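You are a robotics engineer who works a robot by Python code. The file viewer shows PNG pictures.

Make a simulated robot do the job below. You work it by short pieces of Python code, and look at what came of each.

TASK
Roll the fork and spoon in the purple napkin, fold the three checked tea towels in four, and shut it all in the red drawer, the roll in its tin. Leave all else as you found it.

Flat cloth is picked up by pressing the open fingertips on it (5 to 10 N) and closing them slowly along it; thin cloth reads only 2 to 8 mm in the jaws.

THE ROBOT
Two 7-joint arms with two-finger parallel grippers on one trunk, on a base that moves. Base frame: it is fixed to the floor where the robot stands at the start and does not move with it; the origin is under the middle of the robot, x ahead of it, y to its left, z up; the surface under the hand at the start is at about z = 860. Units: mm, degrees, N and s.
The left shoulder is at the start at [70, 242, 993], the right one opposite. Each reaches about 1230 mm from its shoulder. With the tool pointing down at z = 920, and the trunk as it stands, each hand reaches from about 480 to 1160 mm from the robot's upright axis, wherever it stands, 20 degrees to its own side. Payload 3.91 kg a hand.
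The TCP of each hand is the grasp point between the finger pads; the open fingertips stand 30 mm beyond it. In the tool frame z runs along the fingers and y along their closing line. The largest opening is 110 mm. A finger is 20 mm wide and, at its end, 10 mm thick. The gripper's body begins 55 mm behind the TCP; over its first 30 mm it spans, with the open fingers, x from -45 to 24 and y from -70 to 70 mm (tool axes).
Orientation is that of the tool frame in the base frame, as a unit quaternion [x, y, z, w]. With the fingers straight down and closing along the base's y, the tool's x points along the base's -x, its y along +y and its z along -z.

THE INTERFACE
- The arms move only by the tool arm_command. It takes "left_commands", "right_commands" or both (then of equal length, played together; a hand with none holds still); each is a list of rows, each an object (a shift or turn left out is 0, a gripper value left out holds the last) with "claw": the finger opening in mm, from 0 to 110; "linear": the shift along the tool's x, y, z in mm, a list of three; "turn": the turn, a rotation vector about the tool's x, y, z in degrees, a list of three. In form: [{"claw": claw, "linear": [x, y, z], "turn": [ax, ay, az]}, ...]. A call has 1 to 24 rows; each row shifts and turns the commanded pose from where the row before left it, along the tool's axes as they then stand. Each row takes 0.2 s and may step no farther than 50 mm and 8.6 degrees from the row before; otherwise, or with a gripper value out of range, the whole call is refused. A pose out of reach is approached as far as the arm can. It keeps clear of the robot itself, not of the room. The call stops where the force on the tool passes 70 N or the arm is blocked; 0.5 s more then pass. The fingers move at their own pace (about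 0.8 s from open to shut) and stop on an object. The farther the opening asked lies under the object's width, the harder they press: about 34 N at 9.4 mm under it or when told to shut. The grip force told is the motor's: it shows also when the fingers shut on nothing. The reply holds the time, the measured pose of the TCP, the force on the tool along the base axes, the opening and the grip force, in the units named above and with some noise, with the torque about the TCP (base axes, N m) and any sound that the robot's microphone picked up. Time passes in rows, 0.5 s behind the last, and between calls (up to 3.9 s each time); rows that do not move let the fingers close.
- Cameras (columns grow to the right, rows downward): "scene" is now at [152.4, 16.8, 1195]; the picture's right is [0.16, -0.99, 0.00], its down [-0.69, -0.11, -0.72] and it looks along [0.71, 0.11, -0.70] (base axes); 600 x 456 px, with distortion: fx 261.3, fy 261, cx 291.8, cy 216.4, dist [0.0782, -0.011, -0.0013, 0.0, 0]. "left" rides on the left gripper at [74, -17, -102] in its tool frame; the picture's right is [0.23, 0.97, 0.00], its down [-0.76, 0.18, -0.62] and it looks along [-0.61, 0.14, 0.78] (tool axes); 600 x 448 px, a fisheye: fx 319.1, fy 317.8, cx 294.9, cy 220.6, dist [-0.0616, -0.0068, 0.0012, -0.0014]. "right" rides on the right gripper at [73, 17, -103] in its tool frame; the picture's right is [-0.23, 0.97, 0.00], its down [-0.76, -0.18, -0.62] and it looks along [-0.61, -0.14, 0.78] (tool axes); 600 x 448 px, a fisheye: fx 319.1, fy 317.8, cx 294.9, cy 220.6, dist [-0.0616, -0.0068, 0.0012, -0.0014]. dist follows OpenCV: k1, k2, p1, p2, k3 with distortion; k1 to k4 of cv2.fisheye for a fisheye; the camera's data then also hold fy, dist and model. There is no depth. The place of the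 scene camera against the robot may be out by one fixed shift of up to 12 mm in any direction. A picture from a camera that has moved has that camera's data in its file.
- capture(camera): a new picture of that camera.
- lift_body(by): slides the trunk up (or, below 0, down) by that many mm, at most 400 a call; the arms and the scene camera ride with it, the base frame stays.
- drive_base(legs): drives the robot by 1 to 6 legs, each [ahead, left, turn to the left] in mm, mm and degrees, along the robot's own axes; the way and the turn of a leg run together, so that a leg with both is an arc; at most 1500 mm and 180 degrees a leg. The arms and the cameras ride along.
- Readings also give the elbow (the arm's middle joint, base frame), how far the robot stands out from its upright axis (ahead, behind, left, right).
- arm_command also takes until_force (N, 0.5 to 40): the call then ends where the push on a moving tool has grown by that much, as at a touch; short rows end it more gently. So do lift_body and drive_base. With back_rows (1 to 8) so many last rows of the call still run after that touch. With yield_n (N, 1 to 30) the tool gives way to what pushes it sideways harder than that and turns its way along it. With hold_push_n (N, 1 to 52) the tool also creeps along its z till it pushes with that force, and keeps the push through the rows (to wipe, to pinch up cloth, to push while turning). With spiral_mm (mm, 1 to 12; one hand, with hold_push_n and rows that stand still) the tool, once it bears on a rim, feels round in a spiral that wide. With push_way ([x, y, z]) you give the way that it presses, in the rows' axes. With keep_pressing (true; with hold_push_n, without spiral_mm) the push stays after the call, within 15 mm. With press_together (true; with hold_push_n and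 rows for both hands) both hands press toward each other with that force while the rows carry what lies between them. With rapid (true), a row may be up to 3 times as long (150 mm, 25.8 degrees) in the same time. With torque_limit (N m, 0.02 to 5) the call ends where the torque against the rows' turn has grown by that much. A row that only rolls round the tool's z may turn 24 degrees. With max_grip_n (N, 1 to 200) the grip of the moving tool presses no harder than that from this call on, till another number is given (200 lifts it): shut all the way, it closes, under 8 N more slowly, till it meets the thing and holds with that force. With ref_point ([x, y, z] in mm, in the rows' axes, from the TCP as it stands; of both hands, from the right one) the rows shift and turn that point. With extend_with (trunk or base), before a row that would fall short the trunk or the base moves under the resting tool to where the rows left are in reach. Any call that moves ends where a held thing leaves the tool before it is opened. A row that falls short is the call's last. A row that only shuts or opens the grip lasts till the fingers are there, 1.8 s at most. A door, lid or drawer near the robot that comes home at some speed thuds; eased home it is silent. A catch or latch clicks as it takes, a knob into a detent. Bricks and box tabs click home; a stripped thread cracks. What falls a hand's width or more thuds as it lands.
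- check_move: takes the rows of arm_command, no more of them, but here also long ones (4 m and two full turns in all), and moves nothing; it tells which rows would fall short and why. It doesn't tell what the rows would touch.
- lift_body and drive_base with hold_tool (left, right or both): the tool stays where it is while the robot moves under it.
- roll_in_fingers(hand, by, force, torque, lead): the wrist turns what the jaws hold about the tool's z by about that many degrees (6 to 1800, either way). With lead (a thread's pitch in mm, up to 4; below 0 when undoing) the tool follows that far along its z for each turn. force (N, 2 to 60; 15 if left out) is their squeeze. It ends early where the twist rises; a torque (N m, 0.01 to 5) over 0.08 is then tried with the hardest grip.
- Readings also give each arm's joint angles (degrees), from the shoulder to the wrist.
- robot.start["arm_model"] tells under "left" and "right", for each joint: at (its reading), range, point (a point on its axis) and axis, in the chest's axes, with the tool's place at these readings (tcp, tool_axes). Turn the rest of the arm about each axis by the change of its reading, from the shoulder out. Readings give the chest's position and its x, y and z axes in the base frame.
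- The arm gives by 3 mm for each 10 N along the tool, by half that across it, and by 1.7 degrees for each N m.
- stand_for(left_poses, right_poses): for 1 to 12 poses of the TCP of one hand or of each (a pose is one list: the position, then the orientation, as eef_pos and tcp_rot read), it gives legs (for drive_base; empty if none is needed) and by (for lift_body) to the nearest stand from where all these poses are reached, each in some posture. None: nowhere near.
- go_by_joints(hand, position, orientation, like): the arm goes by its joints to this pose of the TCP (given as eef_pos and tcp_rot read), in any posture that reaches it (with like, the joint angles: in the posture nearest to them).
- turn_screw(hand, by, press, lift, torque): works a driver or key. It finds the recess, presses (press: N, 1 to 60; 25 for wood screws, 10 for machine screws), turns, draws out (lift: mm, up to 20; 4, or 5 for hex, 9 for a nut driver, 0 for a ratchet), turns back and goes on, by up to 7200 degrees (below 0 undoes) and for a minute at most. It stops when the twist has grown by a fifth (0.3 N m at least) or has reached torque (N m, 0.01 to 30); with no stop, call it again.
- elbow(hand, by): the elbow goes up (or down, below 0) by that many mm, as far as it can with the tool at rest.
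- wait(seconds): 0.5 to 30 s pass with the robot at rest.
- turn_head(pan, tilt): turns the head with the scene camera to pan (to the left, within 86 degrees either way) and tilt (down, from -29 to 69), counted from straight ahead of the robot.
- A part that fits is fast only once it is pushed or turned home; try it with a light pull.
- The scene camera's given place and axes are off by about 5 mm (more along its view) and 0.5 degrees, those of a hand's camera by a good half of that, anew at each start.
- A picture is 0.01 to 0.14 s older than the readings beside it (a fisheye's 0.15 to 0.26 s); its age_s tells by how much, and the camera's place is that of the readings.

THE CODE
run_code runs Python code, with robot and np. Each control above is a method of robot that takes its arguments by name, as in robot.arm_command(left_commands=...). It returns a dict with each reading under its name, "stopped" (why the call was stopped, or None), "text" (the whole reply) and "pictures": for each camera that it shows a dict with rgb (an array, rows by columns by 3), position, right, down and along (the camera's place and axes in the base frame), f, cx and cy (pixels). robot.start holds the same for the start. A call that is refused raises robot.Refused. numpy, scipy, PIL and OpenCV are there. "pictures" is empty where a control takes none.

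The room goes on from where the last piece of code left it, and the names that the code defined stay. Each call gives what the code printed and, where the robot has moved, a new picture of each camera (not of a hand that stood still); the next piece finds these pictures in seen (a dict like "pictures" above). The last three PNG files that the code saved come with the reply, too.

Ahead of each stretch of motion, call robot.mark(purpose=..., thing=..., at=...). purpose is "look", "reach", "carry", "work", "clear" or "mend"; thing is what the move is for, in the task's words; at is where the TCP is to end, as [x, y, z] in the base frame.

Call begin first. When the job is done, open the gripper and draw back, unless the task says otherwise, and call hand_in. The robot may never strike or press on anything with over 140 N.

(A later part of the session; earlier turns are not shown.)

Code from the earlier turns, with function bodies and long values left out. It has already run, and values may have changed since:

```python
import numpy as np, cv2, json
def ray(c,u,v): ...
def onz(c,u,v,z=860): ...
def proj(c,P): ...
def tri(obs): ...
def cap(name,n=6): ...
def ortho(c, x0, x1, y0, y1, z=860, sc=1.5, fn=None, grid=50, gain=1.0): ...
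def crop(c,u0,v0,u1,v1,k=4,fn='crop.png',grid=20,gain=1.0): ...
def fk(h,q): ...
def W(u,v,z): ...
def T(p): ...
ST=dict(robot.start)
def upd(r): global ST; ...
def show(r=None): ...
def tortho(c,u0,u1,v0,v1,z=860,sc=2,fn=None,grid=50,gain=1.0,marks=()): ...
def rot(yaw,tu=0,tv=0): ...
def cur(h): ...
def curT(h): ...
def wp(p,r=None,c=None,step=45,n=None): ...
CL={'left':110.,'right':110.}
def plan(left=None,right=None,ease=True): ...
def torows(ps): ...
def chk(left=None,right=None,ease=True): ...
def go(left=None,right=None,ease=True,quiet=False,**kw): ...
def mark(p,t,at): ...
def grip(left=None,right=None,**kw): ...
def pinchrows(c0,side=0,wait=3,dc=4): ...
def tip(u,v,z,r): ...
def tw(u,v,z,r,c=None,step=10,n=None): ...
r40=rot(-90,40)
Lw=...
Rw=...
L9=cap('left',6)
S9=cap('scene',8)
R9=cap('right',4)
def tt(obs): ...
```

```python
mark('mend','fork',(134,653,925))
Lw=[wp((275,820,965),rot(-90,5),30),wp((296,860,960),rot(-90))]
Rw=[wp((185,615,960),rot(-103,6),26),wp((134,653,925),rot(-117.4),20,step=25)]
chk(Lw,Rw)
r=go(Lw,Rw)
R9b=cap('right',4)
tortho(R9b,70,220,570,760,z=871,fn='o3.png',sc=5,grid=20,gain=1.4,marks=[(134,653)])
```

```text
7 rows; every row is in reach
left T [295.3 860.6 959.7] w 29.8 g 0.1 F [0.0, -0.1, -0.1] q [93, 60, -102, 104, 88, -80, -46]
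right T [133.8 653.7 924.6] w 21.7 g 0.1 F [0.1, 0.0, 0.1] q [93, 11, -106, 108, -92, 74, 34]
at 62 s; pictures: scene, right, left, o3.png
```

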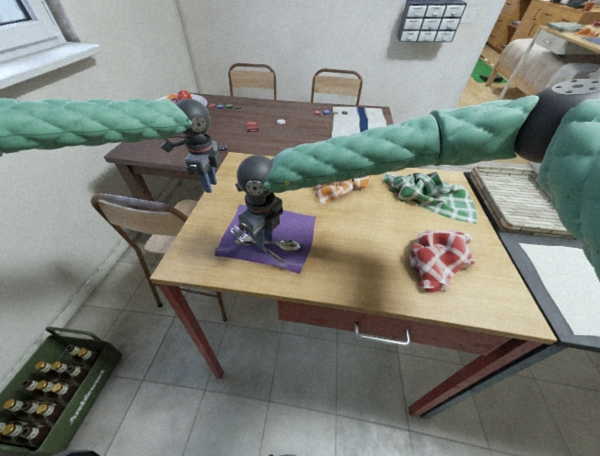

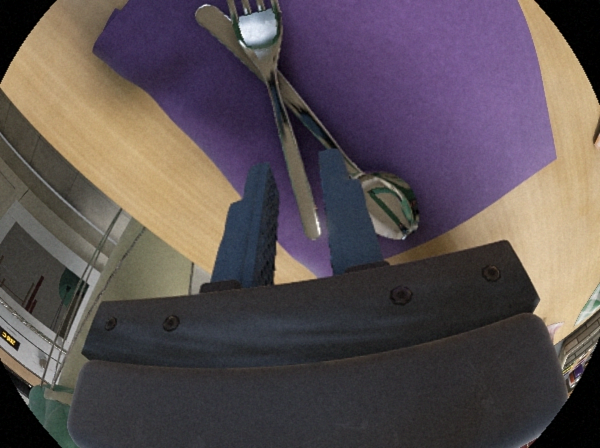

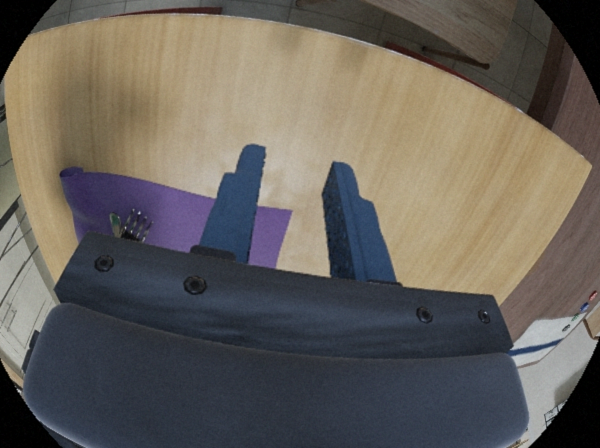

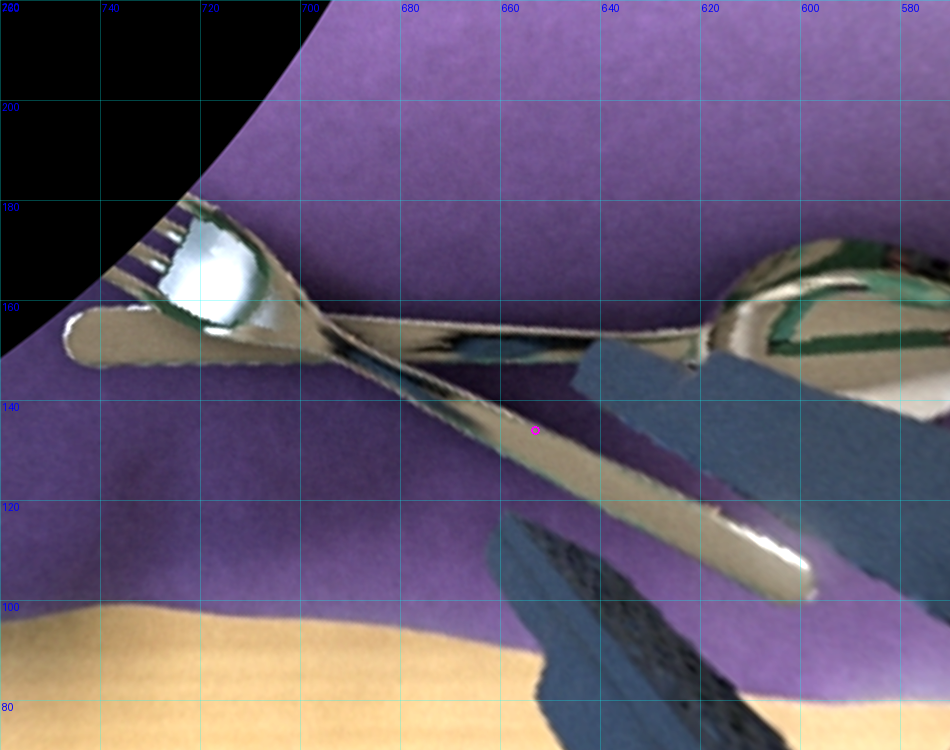

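```python
mark('mend','fork',(126,643,895))
r=go(right=[wp((126,643,905),rot(-117),17,step=12),wp((126,643,895),step=5)],quiet=True)
r=grip(right=0)
assert 5<ST['right_width']<13
mark('mend','fork',(213,616,895))
r=go(right=[wp((128,642,922),step=15),wp((205,620,922),rot(-86.5),step=25),wp((213,616,906),rot(-86),step=10),wp((213,616,895),step=5)])
R9b=cap('right',4)
tortho(R9b,110,320,520,760,z=866,fn='o3.png',sc=4,grid=20,gain=1.4)
```

```text
left T [295.4 860.4 959.6] w 29.8 g 0.0 F [0.0, 0.0, -0.2] q [93, 60, -102, 104, 88, -80, -46]
right T [126.6 642.5 895.7] w 8.9 g 33.9 F [-0.3, 0.0, -0.2] q [91, 11, -108, 108, -95, 73, 35]
left T [295.3 860.4 959.6] w 29.8 g 0.1 F [0.2, 0.2, -0.1] q [93, 60, -102, 104, 88, -80, -46]
right T [213.2 615.6 895.4] w 8.9 g 33.7 F [-0.7, 0.0, 0.6] q [92, 14, -108, 101, -92, 72, -7]
at 67 s; pictures: scene, right, o3.png
```

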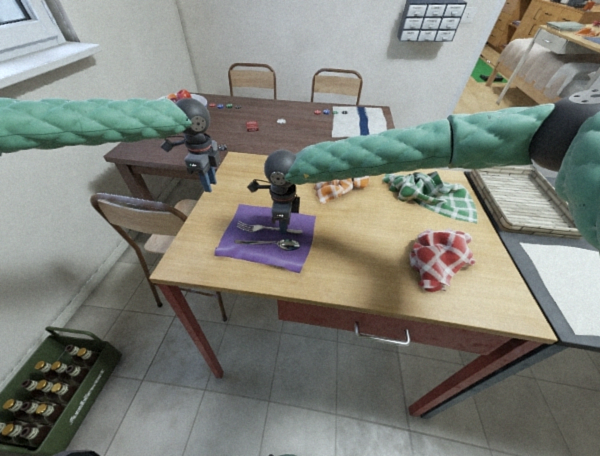

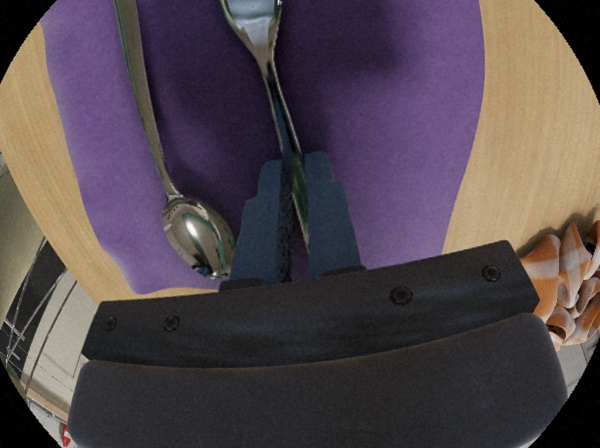

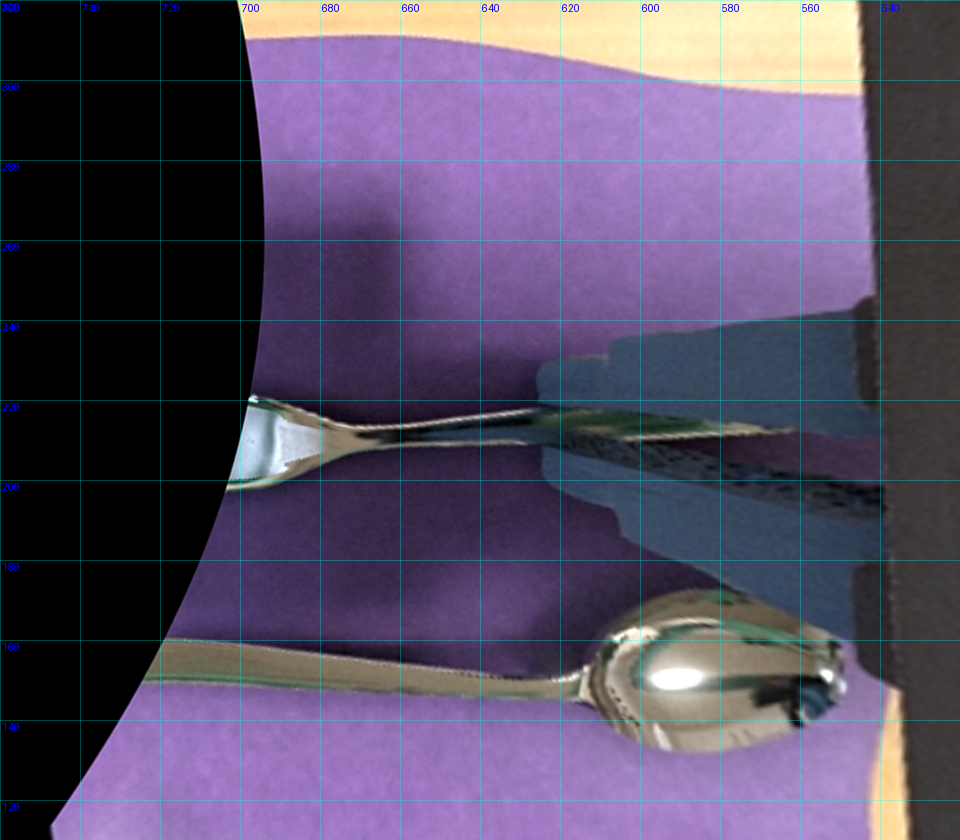

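```python
r=go(right=[wp(None,c=22,n=3)],quiet=True,ease=False)
mark('mend','spoon',(152.7,648,895))
r=go(right=[wp((211,618,918),step=14),wp((158,645,918),rot(-91.5),24,step=28),wp((152.7,648,904),step=10),wp((152.7,648,895),step=5)],quiet=True)
r=grip(right=0)
assert 4<ST['right_width']<12
mark('mend','spoon',(204.5,648,905))
r=go(right=[wp((155,648,920),step=14),wp((200,648,922),rot(-92.3),step=22),wp((204.5,648,912),step=8),wp((204.5,648,905),step=4)])
R9b=cap('right',4)
crop(R9b,180,0,420,280,k=4,fn='c.png',gain=1.5)
```

```text
left T [295.3 860.4 959.6] w 29.8 g 0.1 F [0.1, 0.1, 0.0] q [93, 60, -102, 104, 88, -80, -46]
right T [152.8 648.  894.8] w 5.9 g 34.2 F [-0.1, 0.0, 0.0] q [92, 11, -108, 105, -94, 73, 6]
left T [295.3 860.3 959.6] w 29.8 g 0.2 F [0.1, 0.1, -0.2] q [93, 60, -102, 104, 88, -80, -46]
right T [204.1 648.3 905.6] w 5.7 g 33.7 F [-0.2, -0.5, 0.2] q [92, 11, -107, 99, -92, 73, 1]
at 74 s; pictures: scene, right, c.png
```

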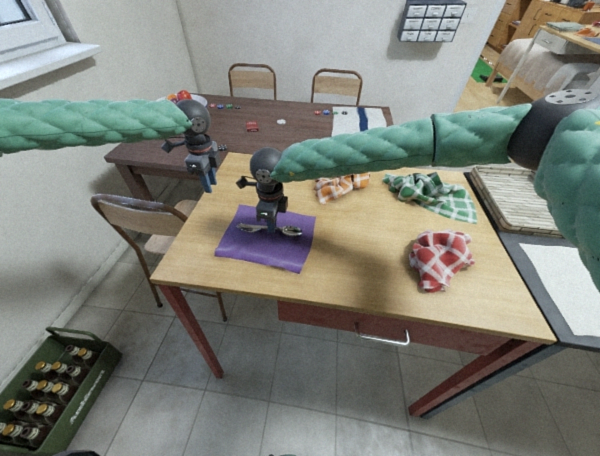

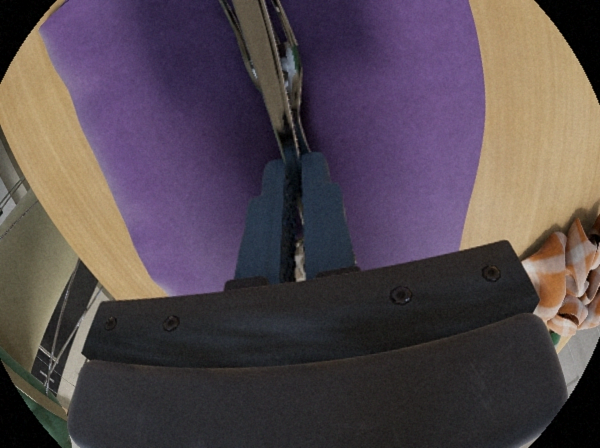

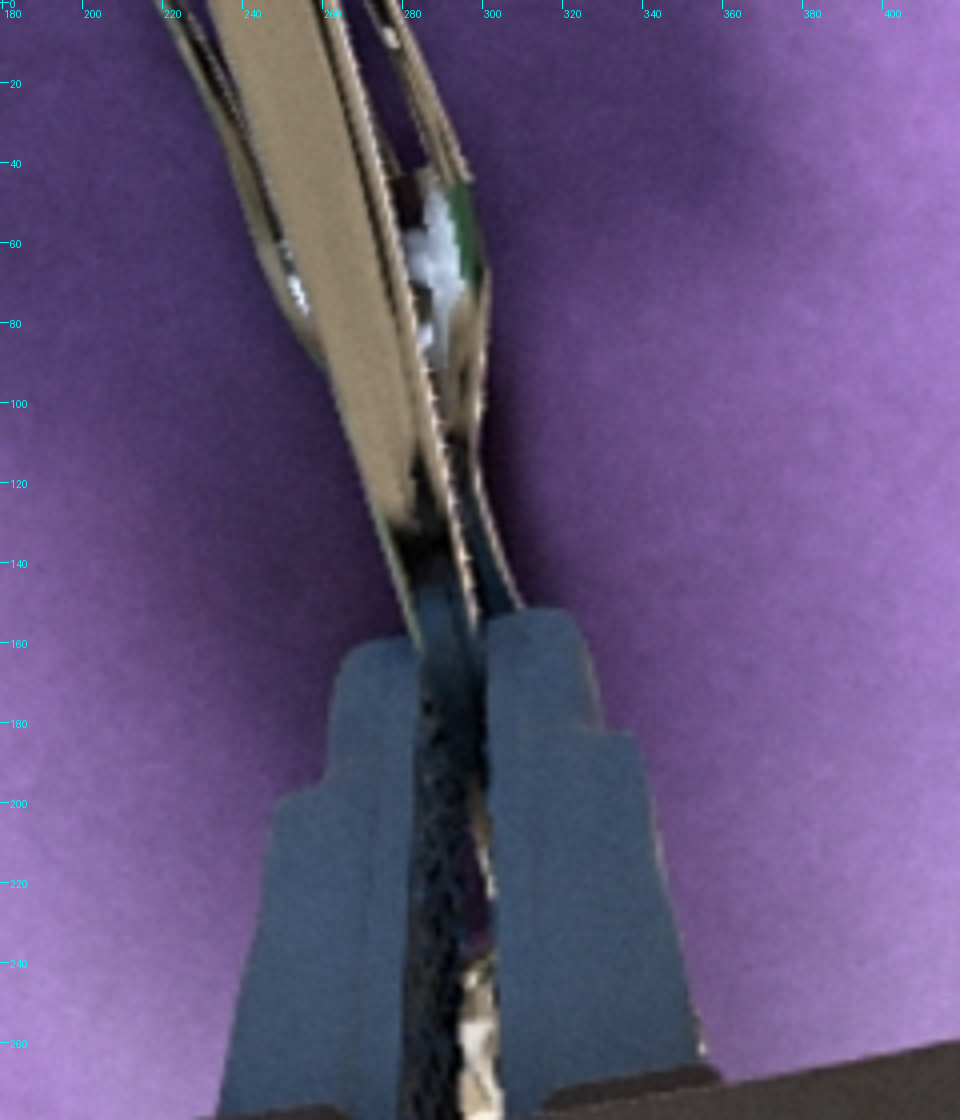

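```python
r=go(right=[wp((205,648,904),c=16,n=3)],quiet=True,ease=False)
mark('reach','purple napkin',(278,578,900))
Rw=[wp((206,646,930),step=16),wp((268,588,932),rot(-90),30,step=35),wp((278,578,900),step=15)]
Lw=[wp((294,850,958)),wp((288,760,932),c=30),wp((286,745,900))]
r=go(Lw,Rw)
L9=cap('left',4);R9=cap('right',4)
tortho(R9,150,330,490,700,z=862,fn='o1.png',sc=4,grid=20,gain=1.4)
tortho(L9,150,330,620,820,z=862,fn='o2.png',sc=4,grid=20,gain=1.4)
```

```text
left T [286.1 744.6 899.9] w 29.8 g 0.0 F [0.0, 0.5, -0.2] q [88, 52, -103, 106, 84, -76, -34]
right T [277.8 578.1 900.2] w 29.6 g 0.0 F [-0.1, -0.1, 0.3] q [92, 16, -107, 95, -90, 73, -12]
at 78 s; pictures: scene, right, left, o1.png, o2.png
```

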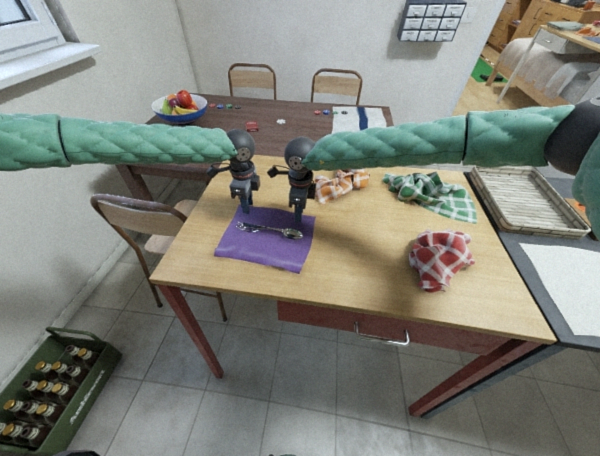

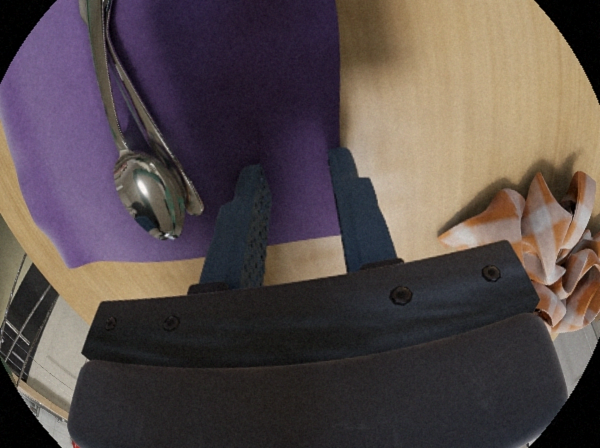

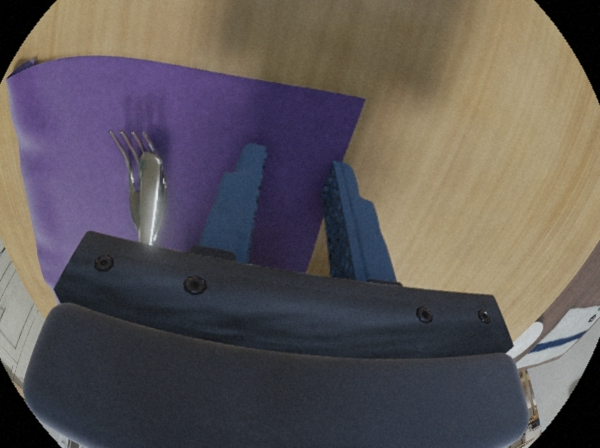

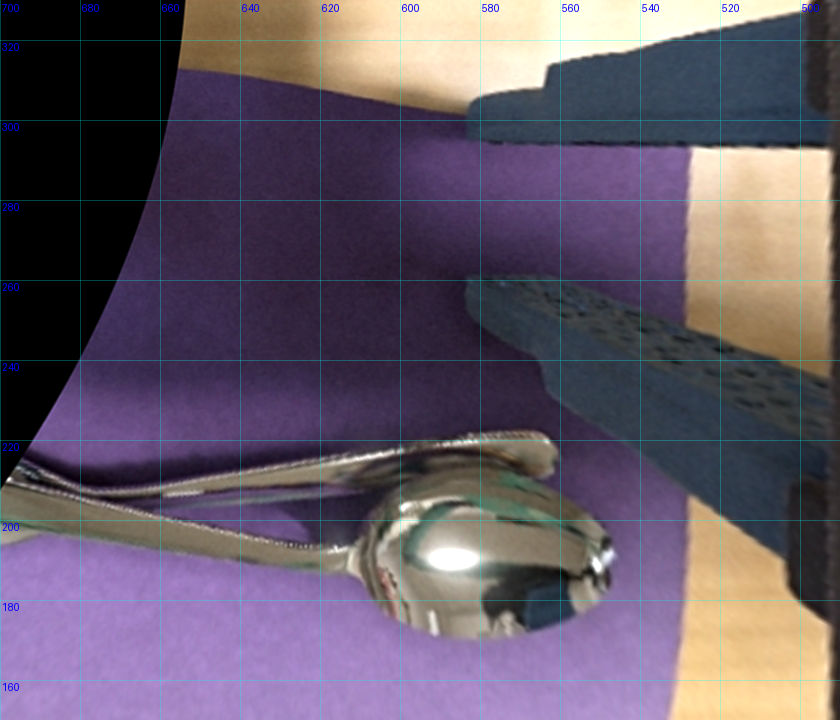

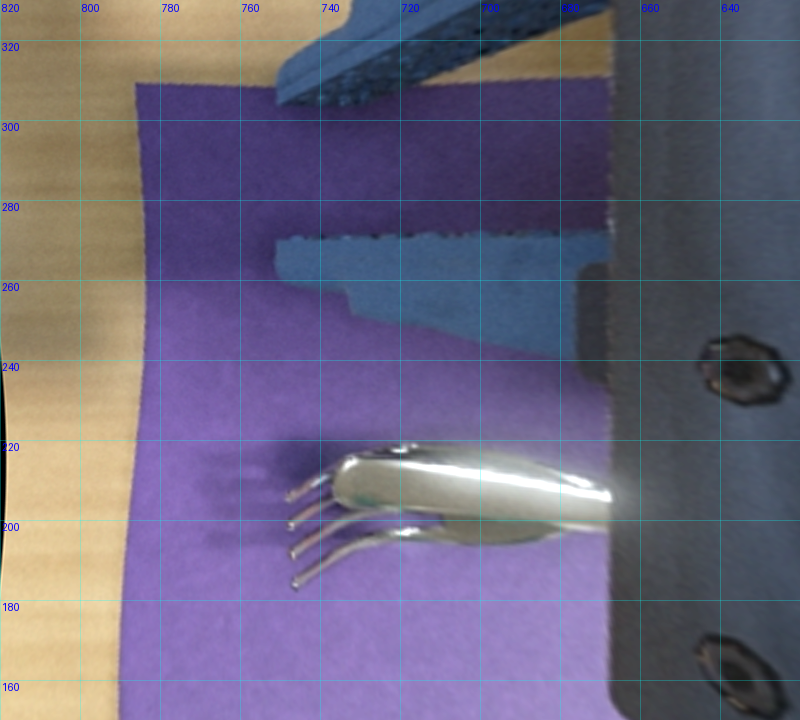

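```python
mark('work','purple napkin',(269,578,890))
r=go([wp((286,745,892),step=6)],[wp((278,578,892),step=6)],quiet=True)
z4=[dict(linear=[0,0,0])]*4
r=upd(robot.arm_command(left_commands=z4,right_commands=z4,hold_push_n=9));show(r)
rows=pinchrows(30,-0.6,wait=1,dc=3.3)
r=upd(robot.arm_command(left_commands=rows,right_commands=rows,hold_push_n=9));CL['left']=CL['right']=0.;show(r)
L9=cap('left',4);R9=cap('right',4)
crop(L9,80,30,460,300,k=3,fn='c1.png',gain=1.6);crop(R9,80,0,460,300,k=3,fn='c2.png',gain=1.8)
```

```text
left T [285.9 744.9 890.9] w 29.8 g 0.1 F [-0.5, -0.6, 11.4] q [88, 51, -104, 106, 84, -75, -35]
right T [277.7 577.8 891.4] w 29.8 g 0.1 F [-1.0, -0.7, 10.5] q [91, 16, -108, 94, -91, 72, -12]
left T [279.2 744.4 891. ] w 8.2 g 15.8 F [1.9, -1.4, 9.3] q [88, 52, -104, 107, 84, -75, -34]
right T [270.9 578.5 891.4] w 8.6 g 16.0 F [0.4, 1.5, 7.7] q [91, 16, -108, 96, -91, 72, -11]
at 87 s; pictures: scene, right, left, c1.png, c2.png
```

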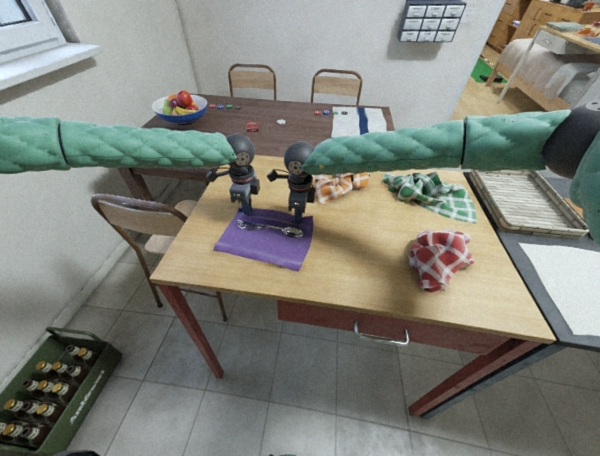

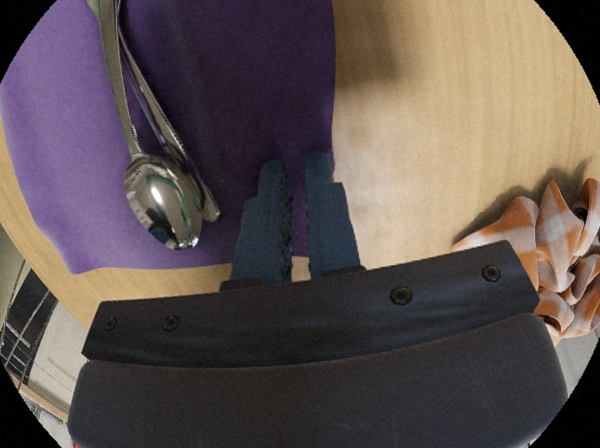

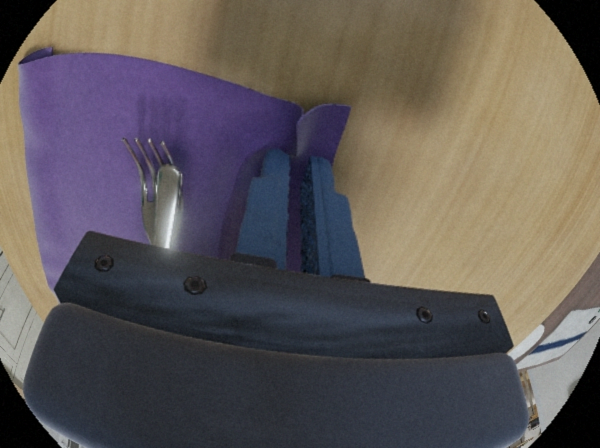

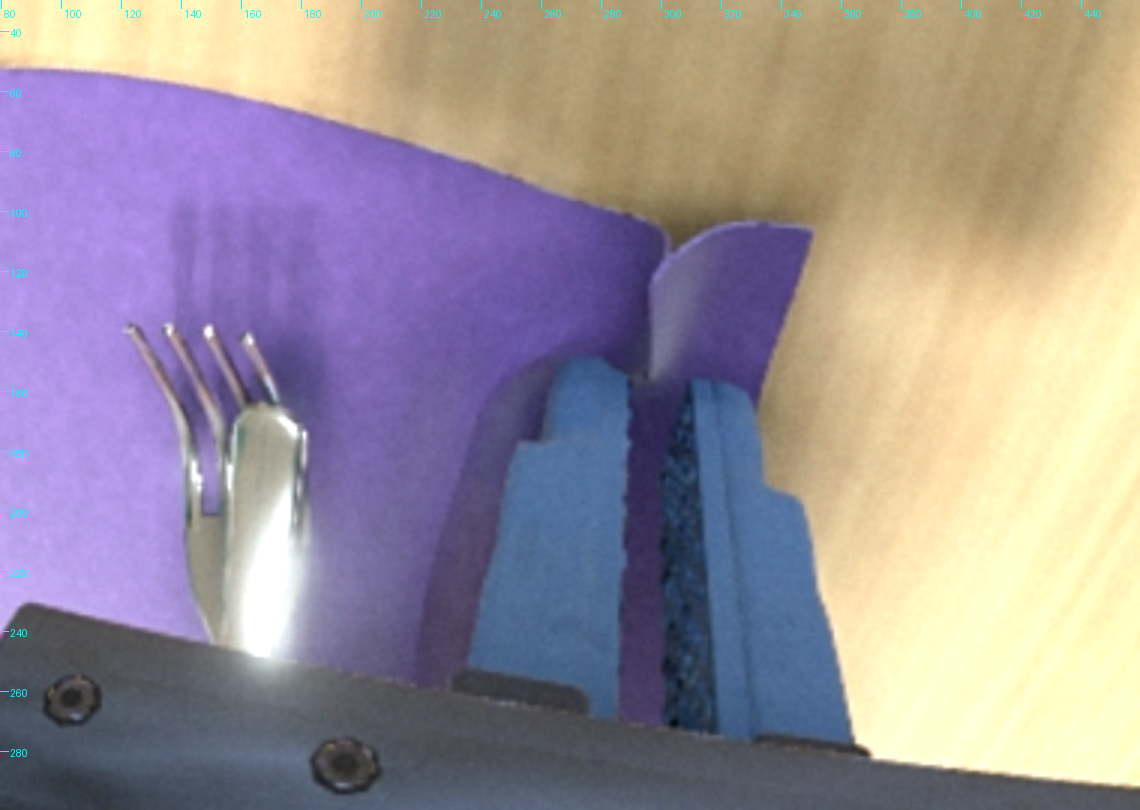

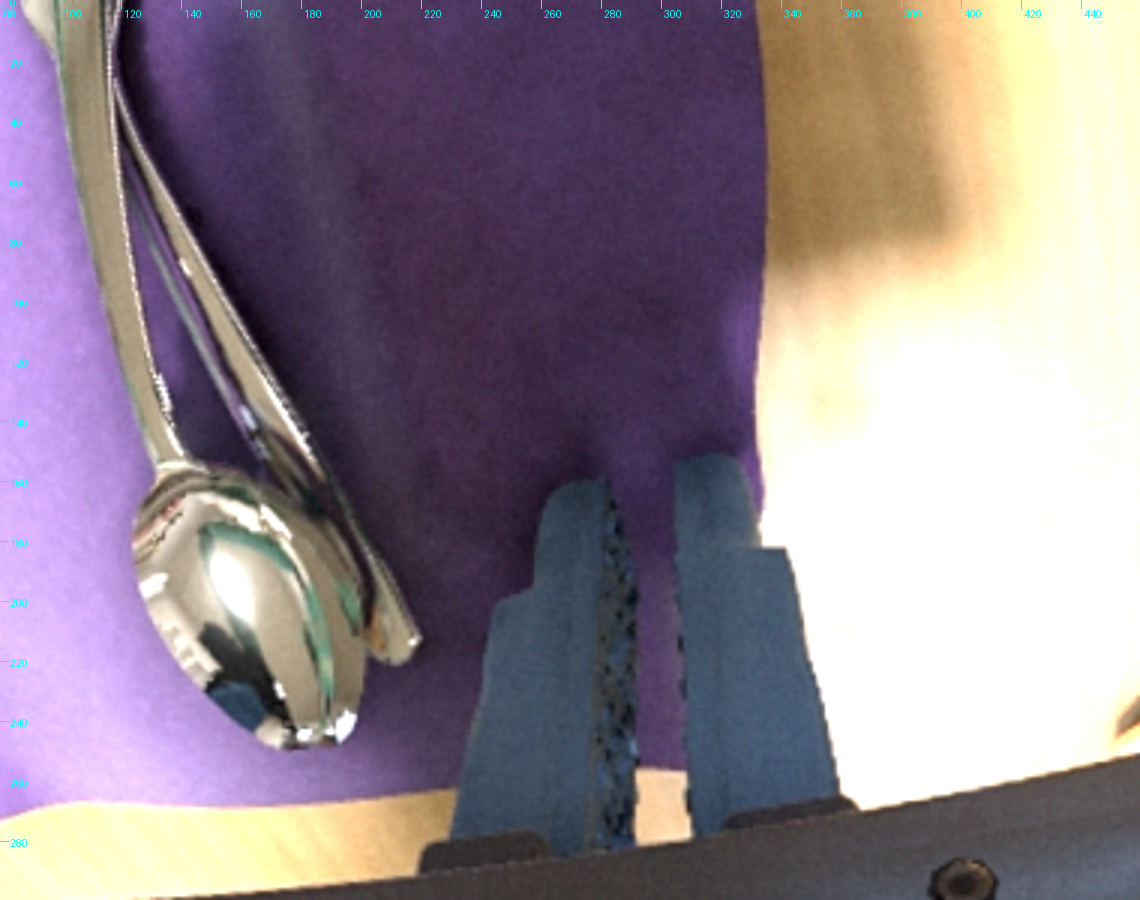

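```python
print(r['text']);print(rows)
```

```text
time: 87.3
left_eef_pos: [632.8, 539.5, 891.0]
left_tcp_rot: [0.62, 0.785, 0.0, 0.004]
left_force: [1.9, -1.4, 9.3]
left_mean force: [1.98, -1.6, 8.67]
left_wrist_torque: [-0.02, -0.02, -0.02]
left_width: 8.2
left_gripper_force: 15.8
left_joint angles: [87.9, 51.8, -103.9, 106.7, 83.6, -74.8, -33.9]
left_elbow: [243.0, 835.0, 1218.0]
right_eef_pos: [662.6, 376.1, 891.4]
right_tcp_rot: [0.621, 0.784, 0.001, -0.001]
right_force: [0.4, 1.5, 7.7]
right_mean force: [-0.32, 2.27, 9.11]
right_wrist_torque: [0.0, -0.06, -0.01]
right_width: 8.6
right_gripper_force: 16.0
right_joint angles: [91.0, 16.4, -107.6, 95.5, -91.3, 72.2, -10.8]
right_elbow: [635.0, -107.0, 1238.0]
left joints allow a turn about the tool's z of: [130.0, -210.0]
right joints allow a turn about the tool's z of: [180.0, -160.0]
trunk travel left (down, up): [-686.0, 254.0]
robot x, y, heading: [-24.5, 109.7, 13.4]
stands out: [800.0, 270.0, 740.0, 440.0]
chest position: [-20.4, 114.0, 1240.0]
chest axes: [[0.9736, 0.2282, -0.0092], [-0.2282, 0.9736, -0.0023], [0.0084, 0.0043, 1.0]]
head pan, tilt: [9.1, 43.7]
[{'linear': [0, 0, 0]}, {'claw': 26.7, 'linear': [0, -0.9900000000000002, 0]}, {'claw': 23.4, 'linear': [0, -0.9900000000000002, 0]}, {'claw': 20.099999999999998, 'linear': [0, -0.9900000000000002, 0]}, {'claw': 16.799999999999997, 'linear': [0, -0.9900000000000002, 0]}, {'claw': 13.499999999999996, 'linear': [0, -0.9900000000000002, 0]}, {'claw': 10.199999999999996, 'linear': [0, -0.9900000000000002, 0]}, {'claw': 6.899999999999996, 'linear': [0, -0.9899999999999999, 0]}, {'claw': 3.599999999999996, 'linear': [0, -0.9899999999999999, 0]}, {'claw': 0.0, 'linear': [0, -0.17999999999999883, 0]}, {'claw': 0.0, 'linear': [0, 0, 0]}, {'claw': 0.0, 'linear':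 [0, 0, 0]}]
at 87 s; pictures: none, as the robot has not moved
```

```python
r=grip(left=0,right=0)
L9=cap('left',4);R9=cap('right',4);S9=cap('scene',8)
crop(L9,80,30,460,300,k=3,fn='c1.png',gain=1.6);crop(R9,80,0,460,300,k=3,fn='c2.png',gain=1.8);crop(S9,200,185,330,285,k=10,fn='c3.png',gain=1.5)
```

```text
left T [279.2 744.4 891. ] w 8.2 g 15.8 F [1.7, -1.3, 8.7] q [88, 52, -104, 107, 84, -75, -34]
right T [271.  578.5 891.4] w 8.6 g 16.0 F [-0.1, 1.6, 8.0] q [91, 16, -108, 96, -91, 72, -11]
at 88 s; pictures: scene, c1.png, c2.png, c3.png
```

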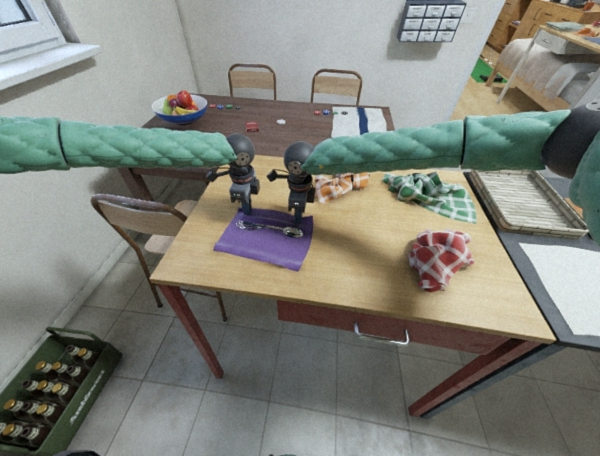

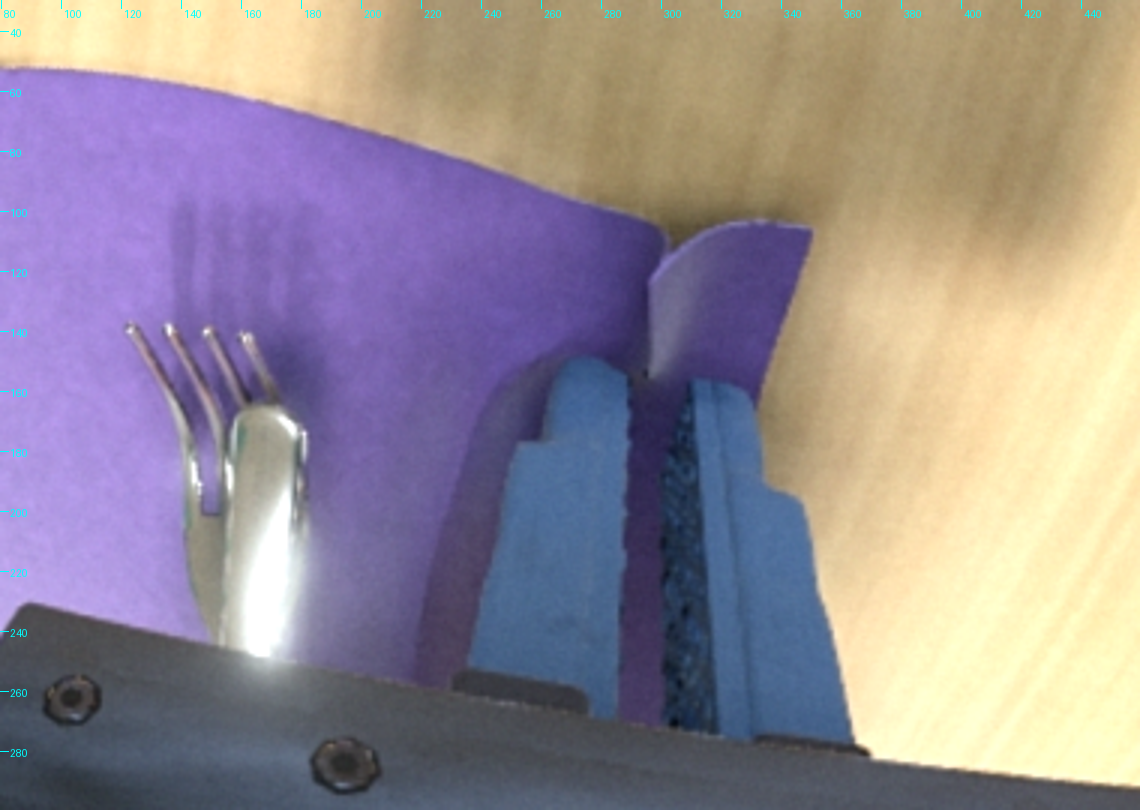

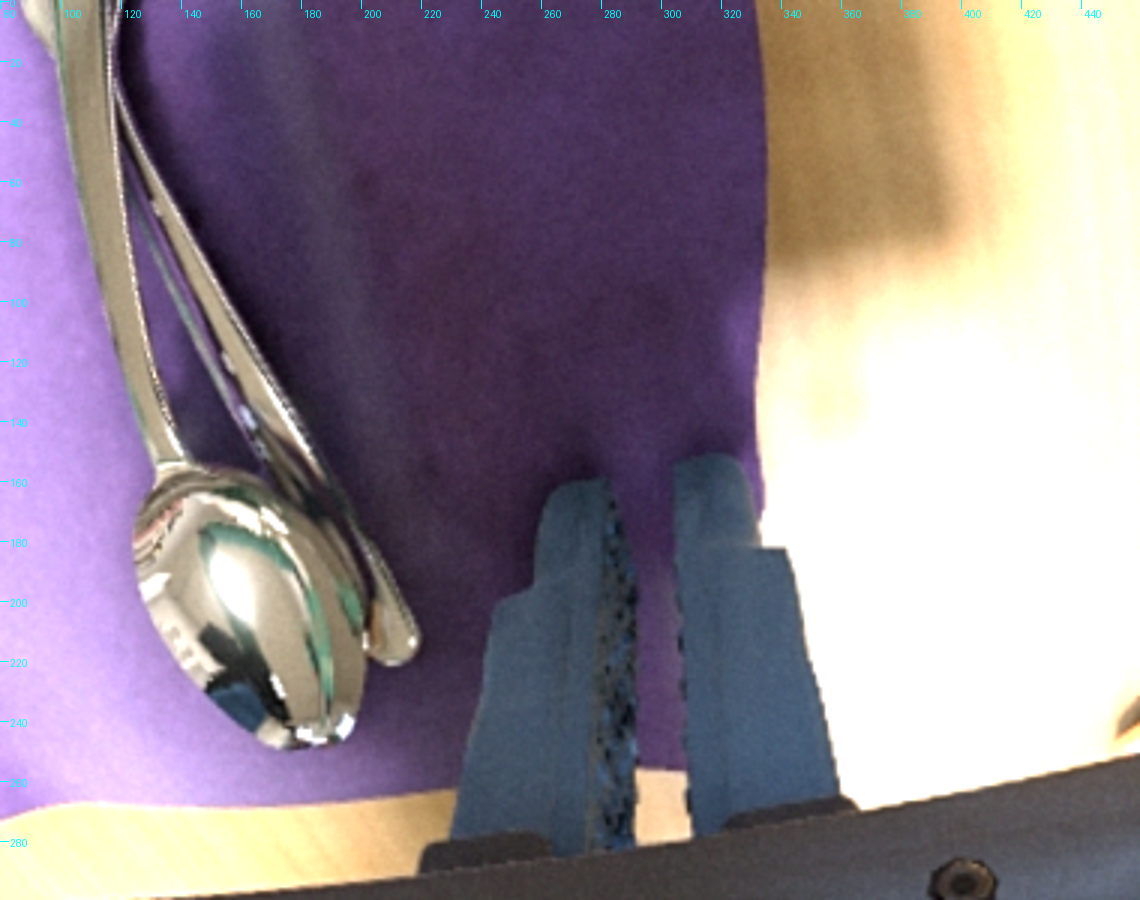

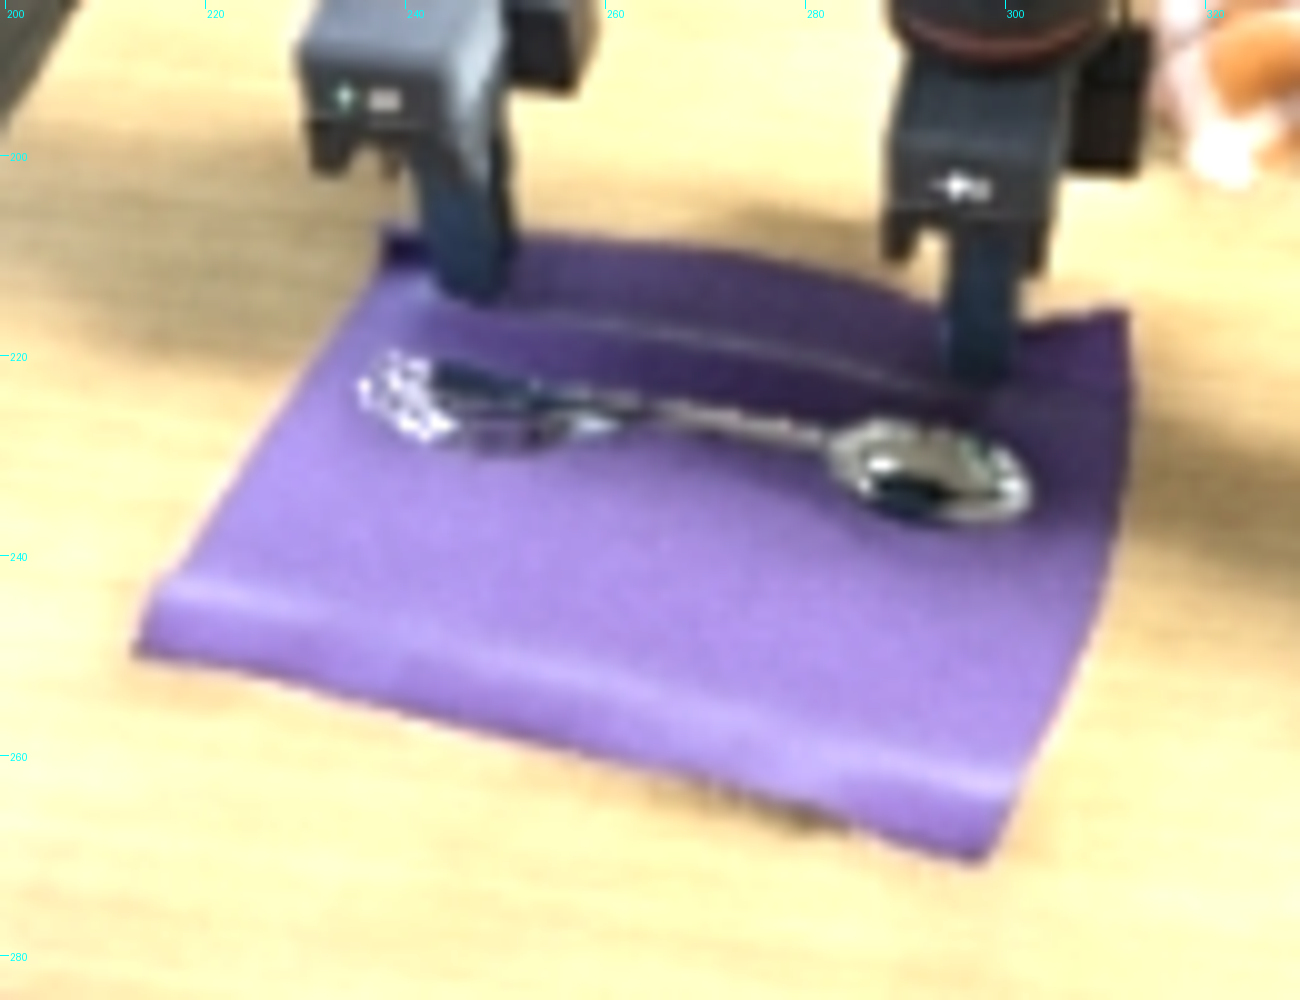

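```python
rows=[dict(claw=8.),dict(claw=8.),dict(claw=0.)]
r=upd(robot.arm_command(left_commands=rows,right_commands=rows));show(r)
L9=cap('left',4);R9=cap('right',4);S9=cap('scene',8)
crop(L9,80,30,460,300,k=3,fn='c1.png',gain=1.6);crop(R9,80,0,460,300,k=3,fn='c2.png',gain=1.8);crop(S9,200,185,330,285,k=10,fn='c3.png',gain=1.5)
```

```text
left T [279.1 744.1 893.4] w 1.7 g 24.5 F [0.1, -0.6, 0.1] q [88, 52, -104, 107, 84, -75, -34]
right T [271.8 578.7 893.7] w 7.6 g 10.3 F [0.5, 1.1, 4.7] q [91, 16, -108, 96, -91, 72, -10]
at 95 s; pictures: scene, left, c1.png, c2.png, c3.png
```

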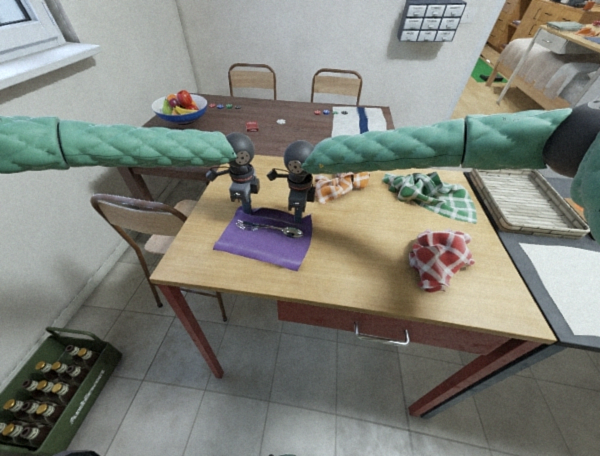

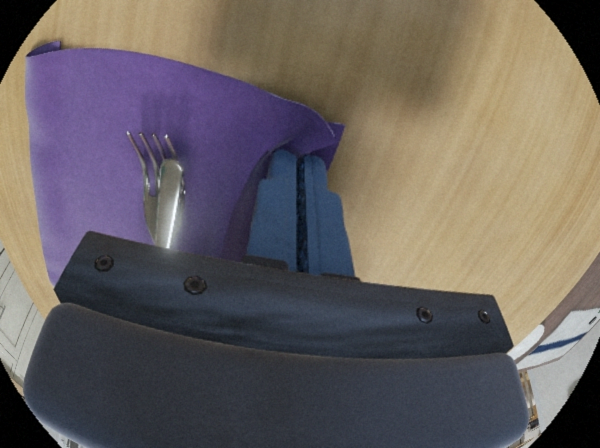

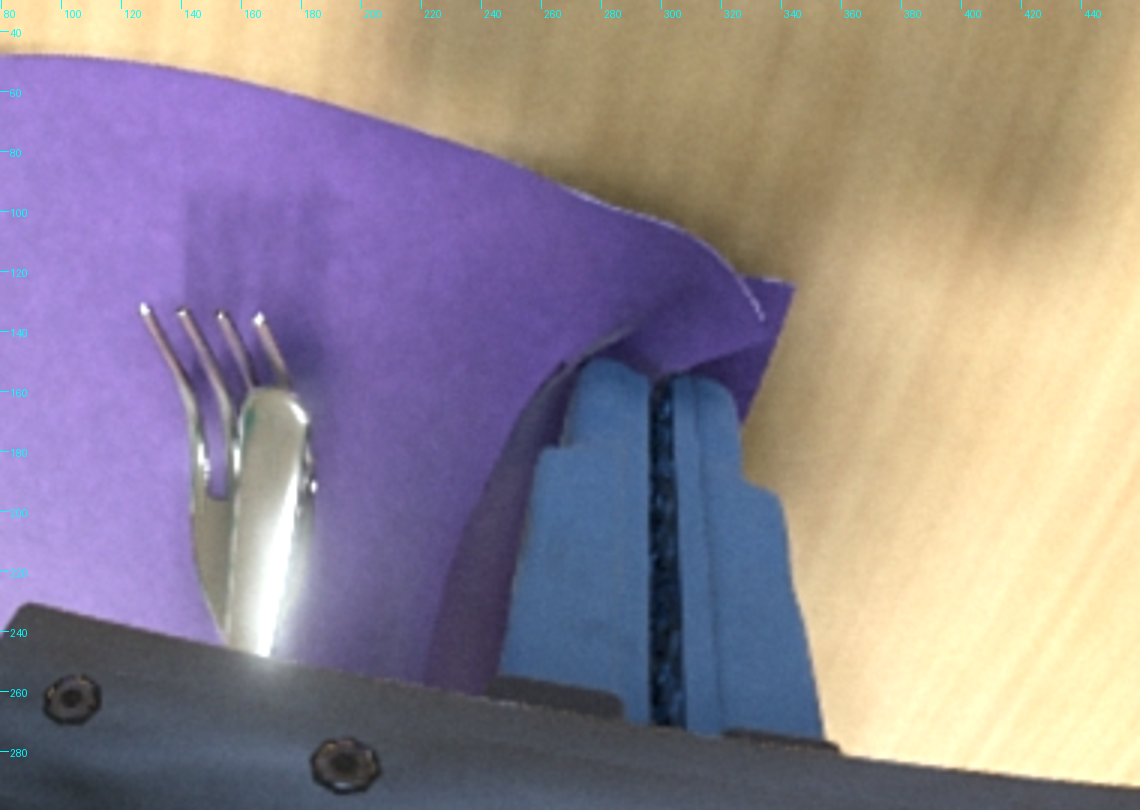

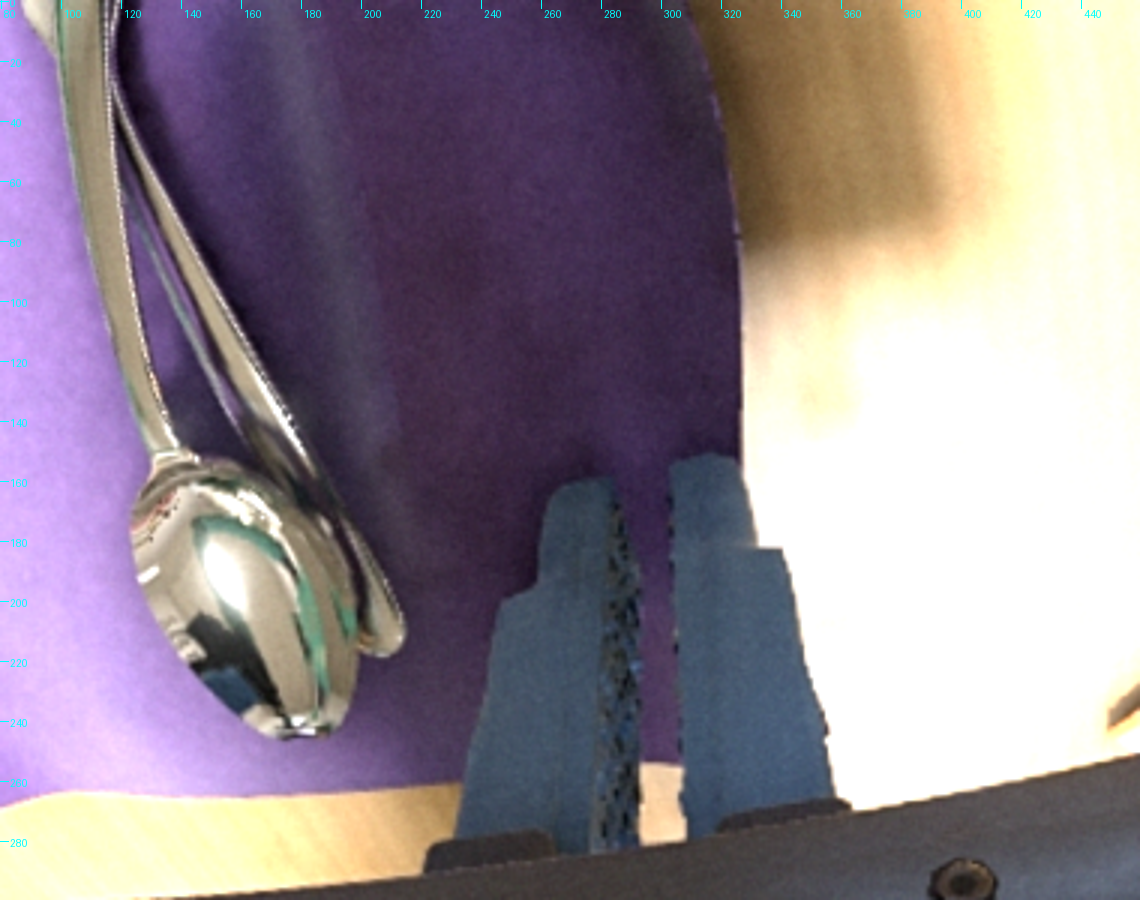

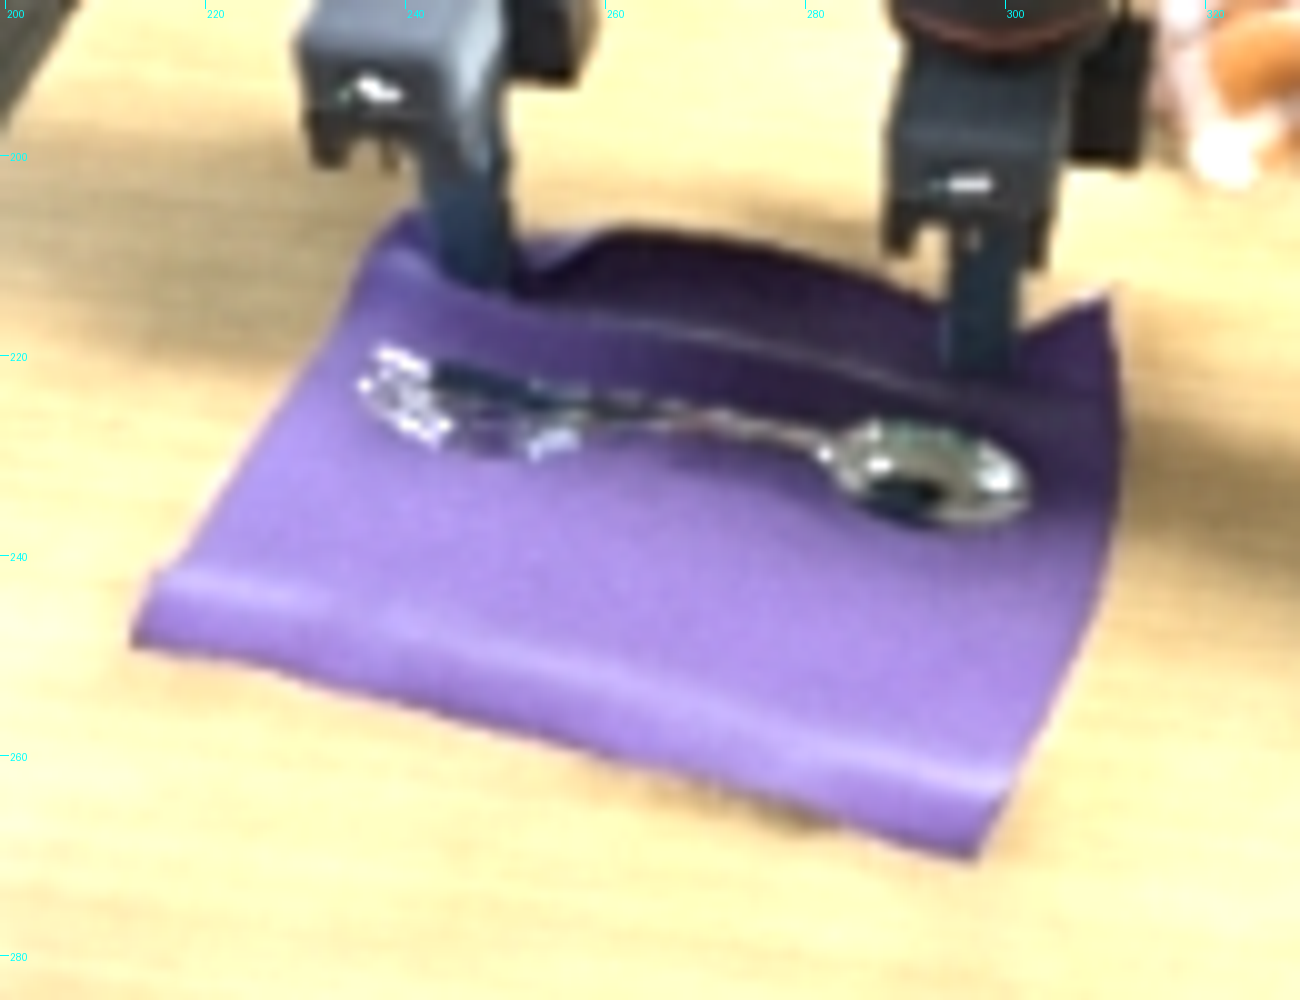

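```python
print(r['text'])
crop(R9,230,110,370,270,k=8,fn='c2.png',gain=2.5)
```

```text
time: 95.0
left_eef_pos: [632.8, 539.2, 893.4]
left_tcp_rot: [0.619, 0.785, -0.004, 0.004]
left_force: [0.1, -0.6, 0.1]
left_mean force: [0.04, -0.58, 0.23]
left_wrist_torque: [-0.08, -0.02, 0.01]
left_width: 1.7
left_gripper_force: 24.5
left_joint angles: [87.9, 51.9, -103.7, 106.8, 84.0, -75.1, -33.9]
left_elbow: [242.0, 836.0, 1219.0]
right_eef_pos: [663.5, 376.5, 893.7]
right_tcp_rot: [0.622, 0.783, 0.003, 0.001]
right_force: [0.5, 1.1, 4.7]
right_mean force: [0.27, 0.85, 4.27]
right_wrist_torque: [0.01, 0.03, 0.0]
right_width: 7.6
right_gripper_force: 10.3
right_joint angles: [91.2, 16.5, -107.6, 95.7, -91.4, 72.3, -10.5]
right_elbow: [635.0, -107.0, 1241.0]
left joints allow a turn about the tool's z of: [130.0, -210.0]
right joints allow a turn about the tool's z of: [180.0, -160.0]
trunk travel left (down, up): [-685.0, 255.0]
robot x, y, heading: [-24.5, 109.7, 13.4]
stands out: [810.0, 270.0, 740.0, 440.0]
chest position: [-19.2, 114.7, 1239.9]
chest axes: [[0.9736, 0.2281, -0.0102], [-0.2281, 0.9736, -0.0026], [0.0094, 0.0049, 0.9999]]
head pan, tilt: [9.1, 43.7]
at 95 s; pictures: c2.png
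```

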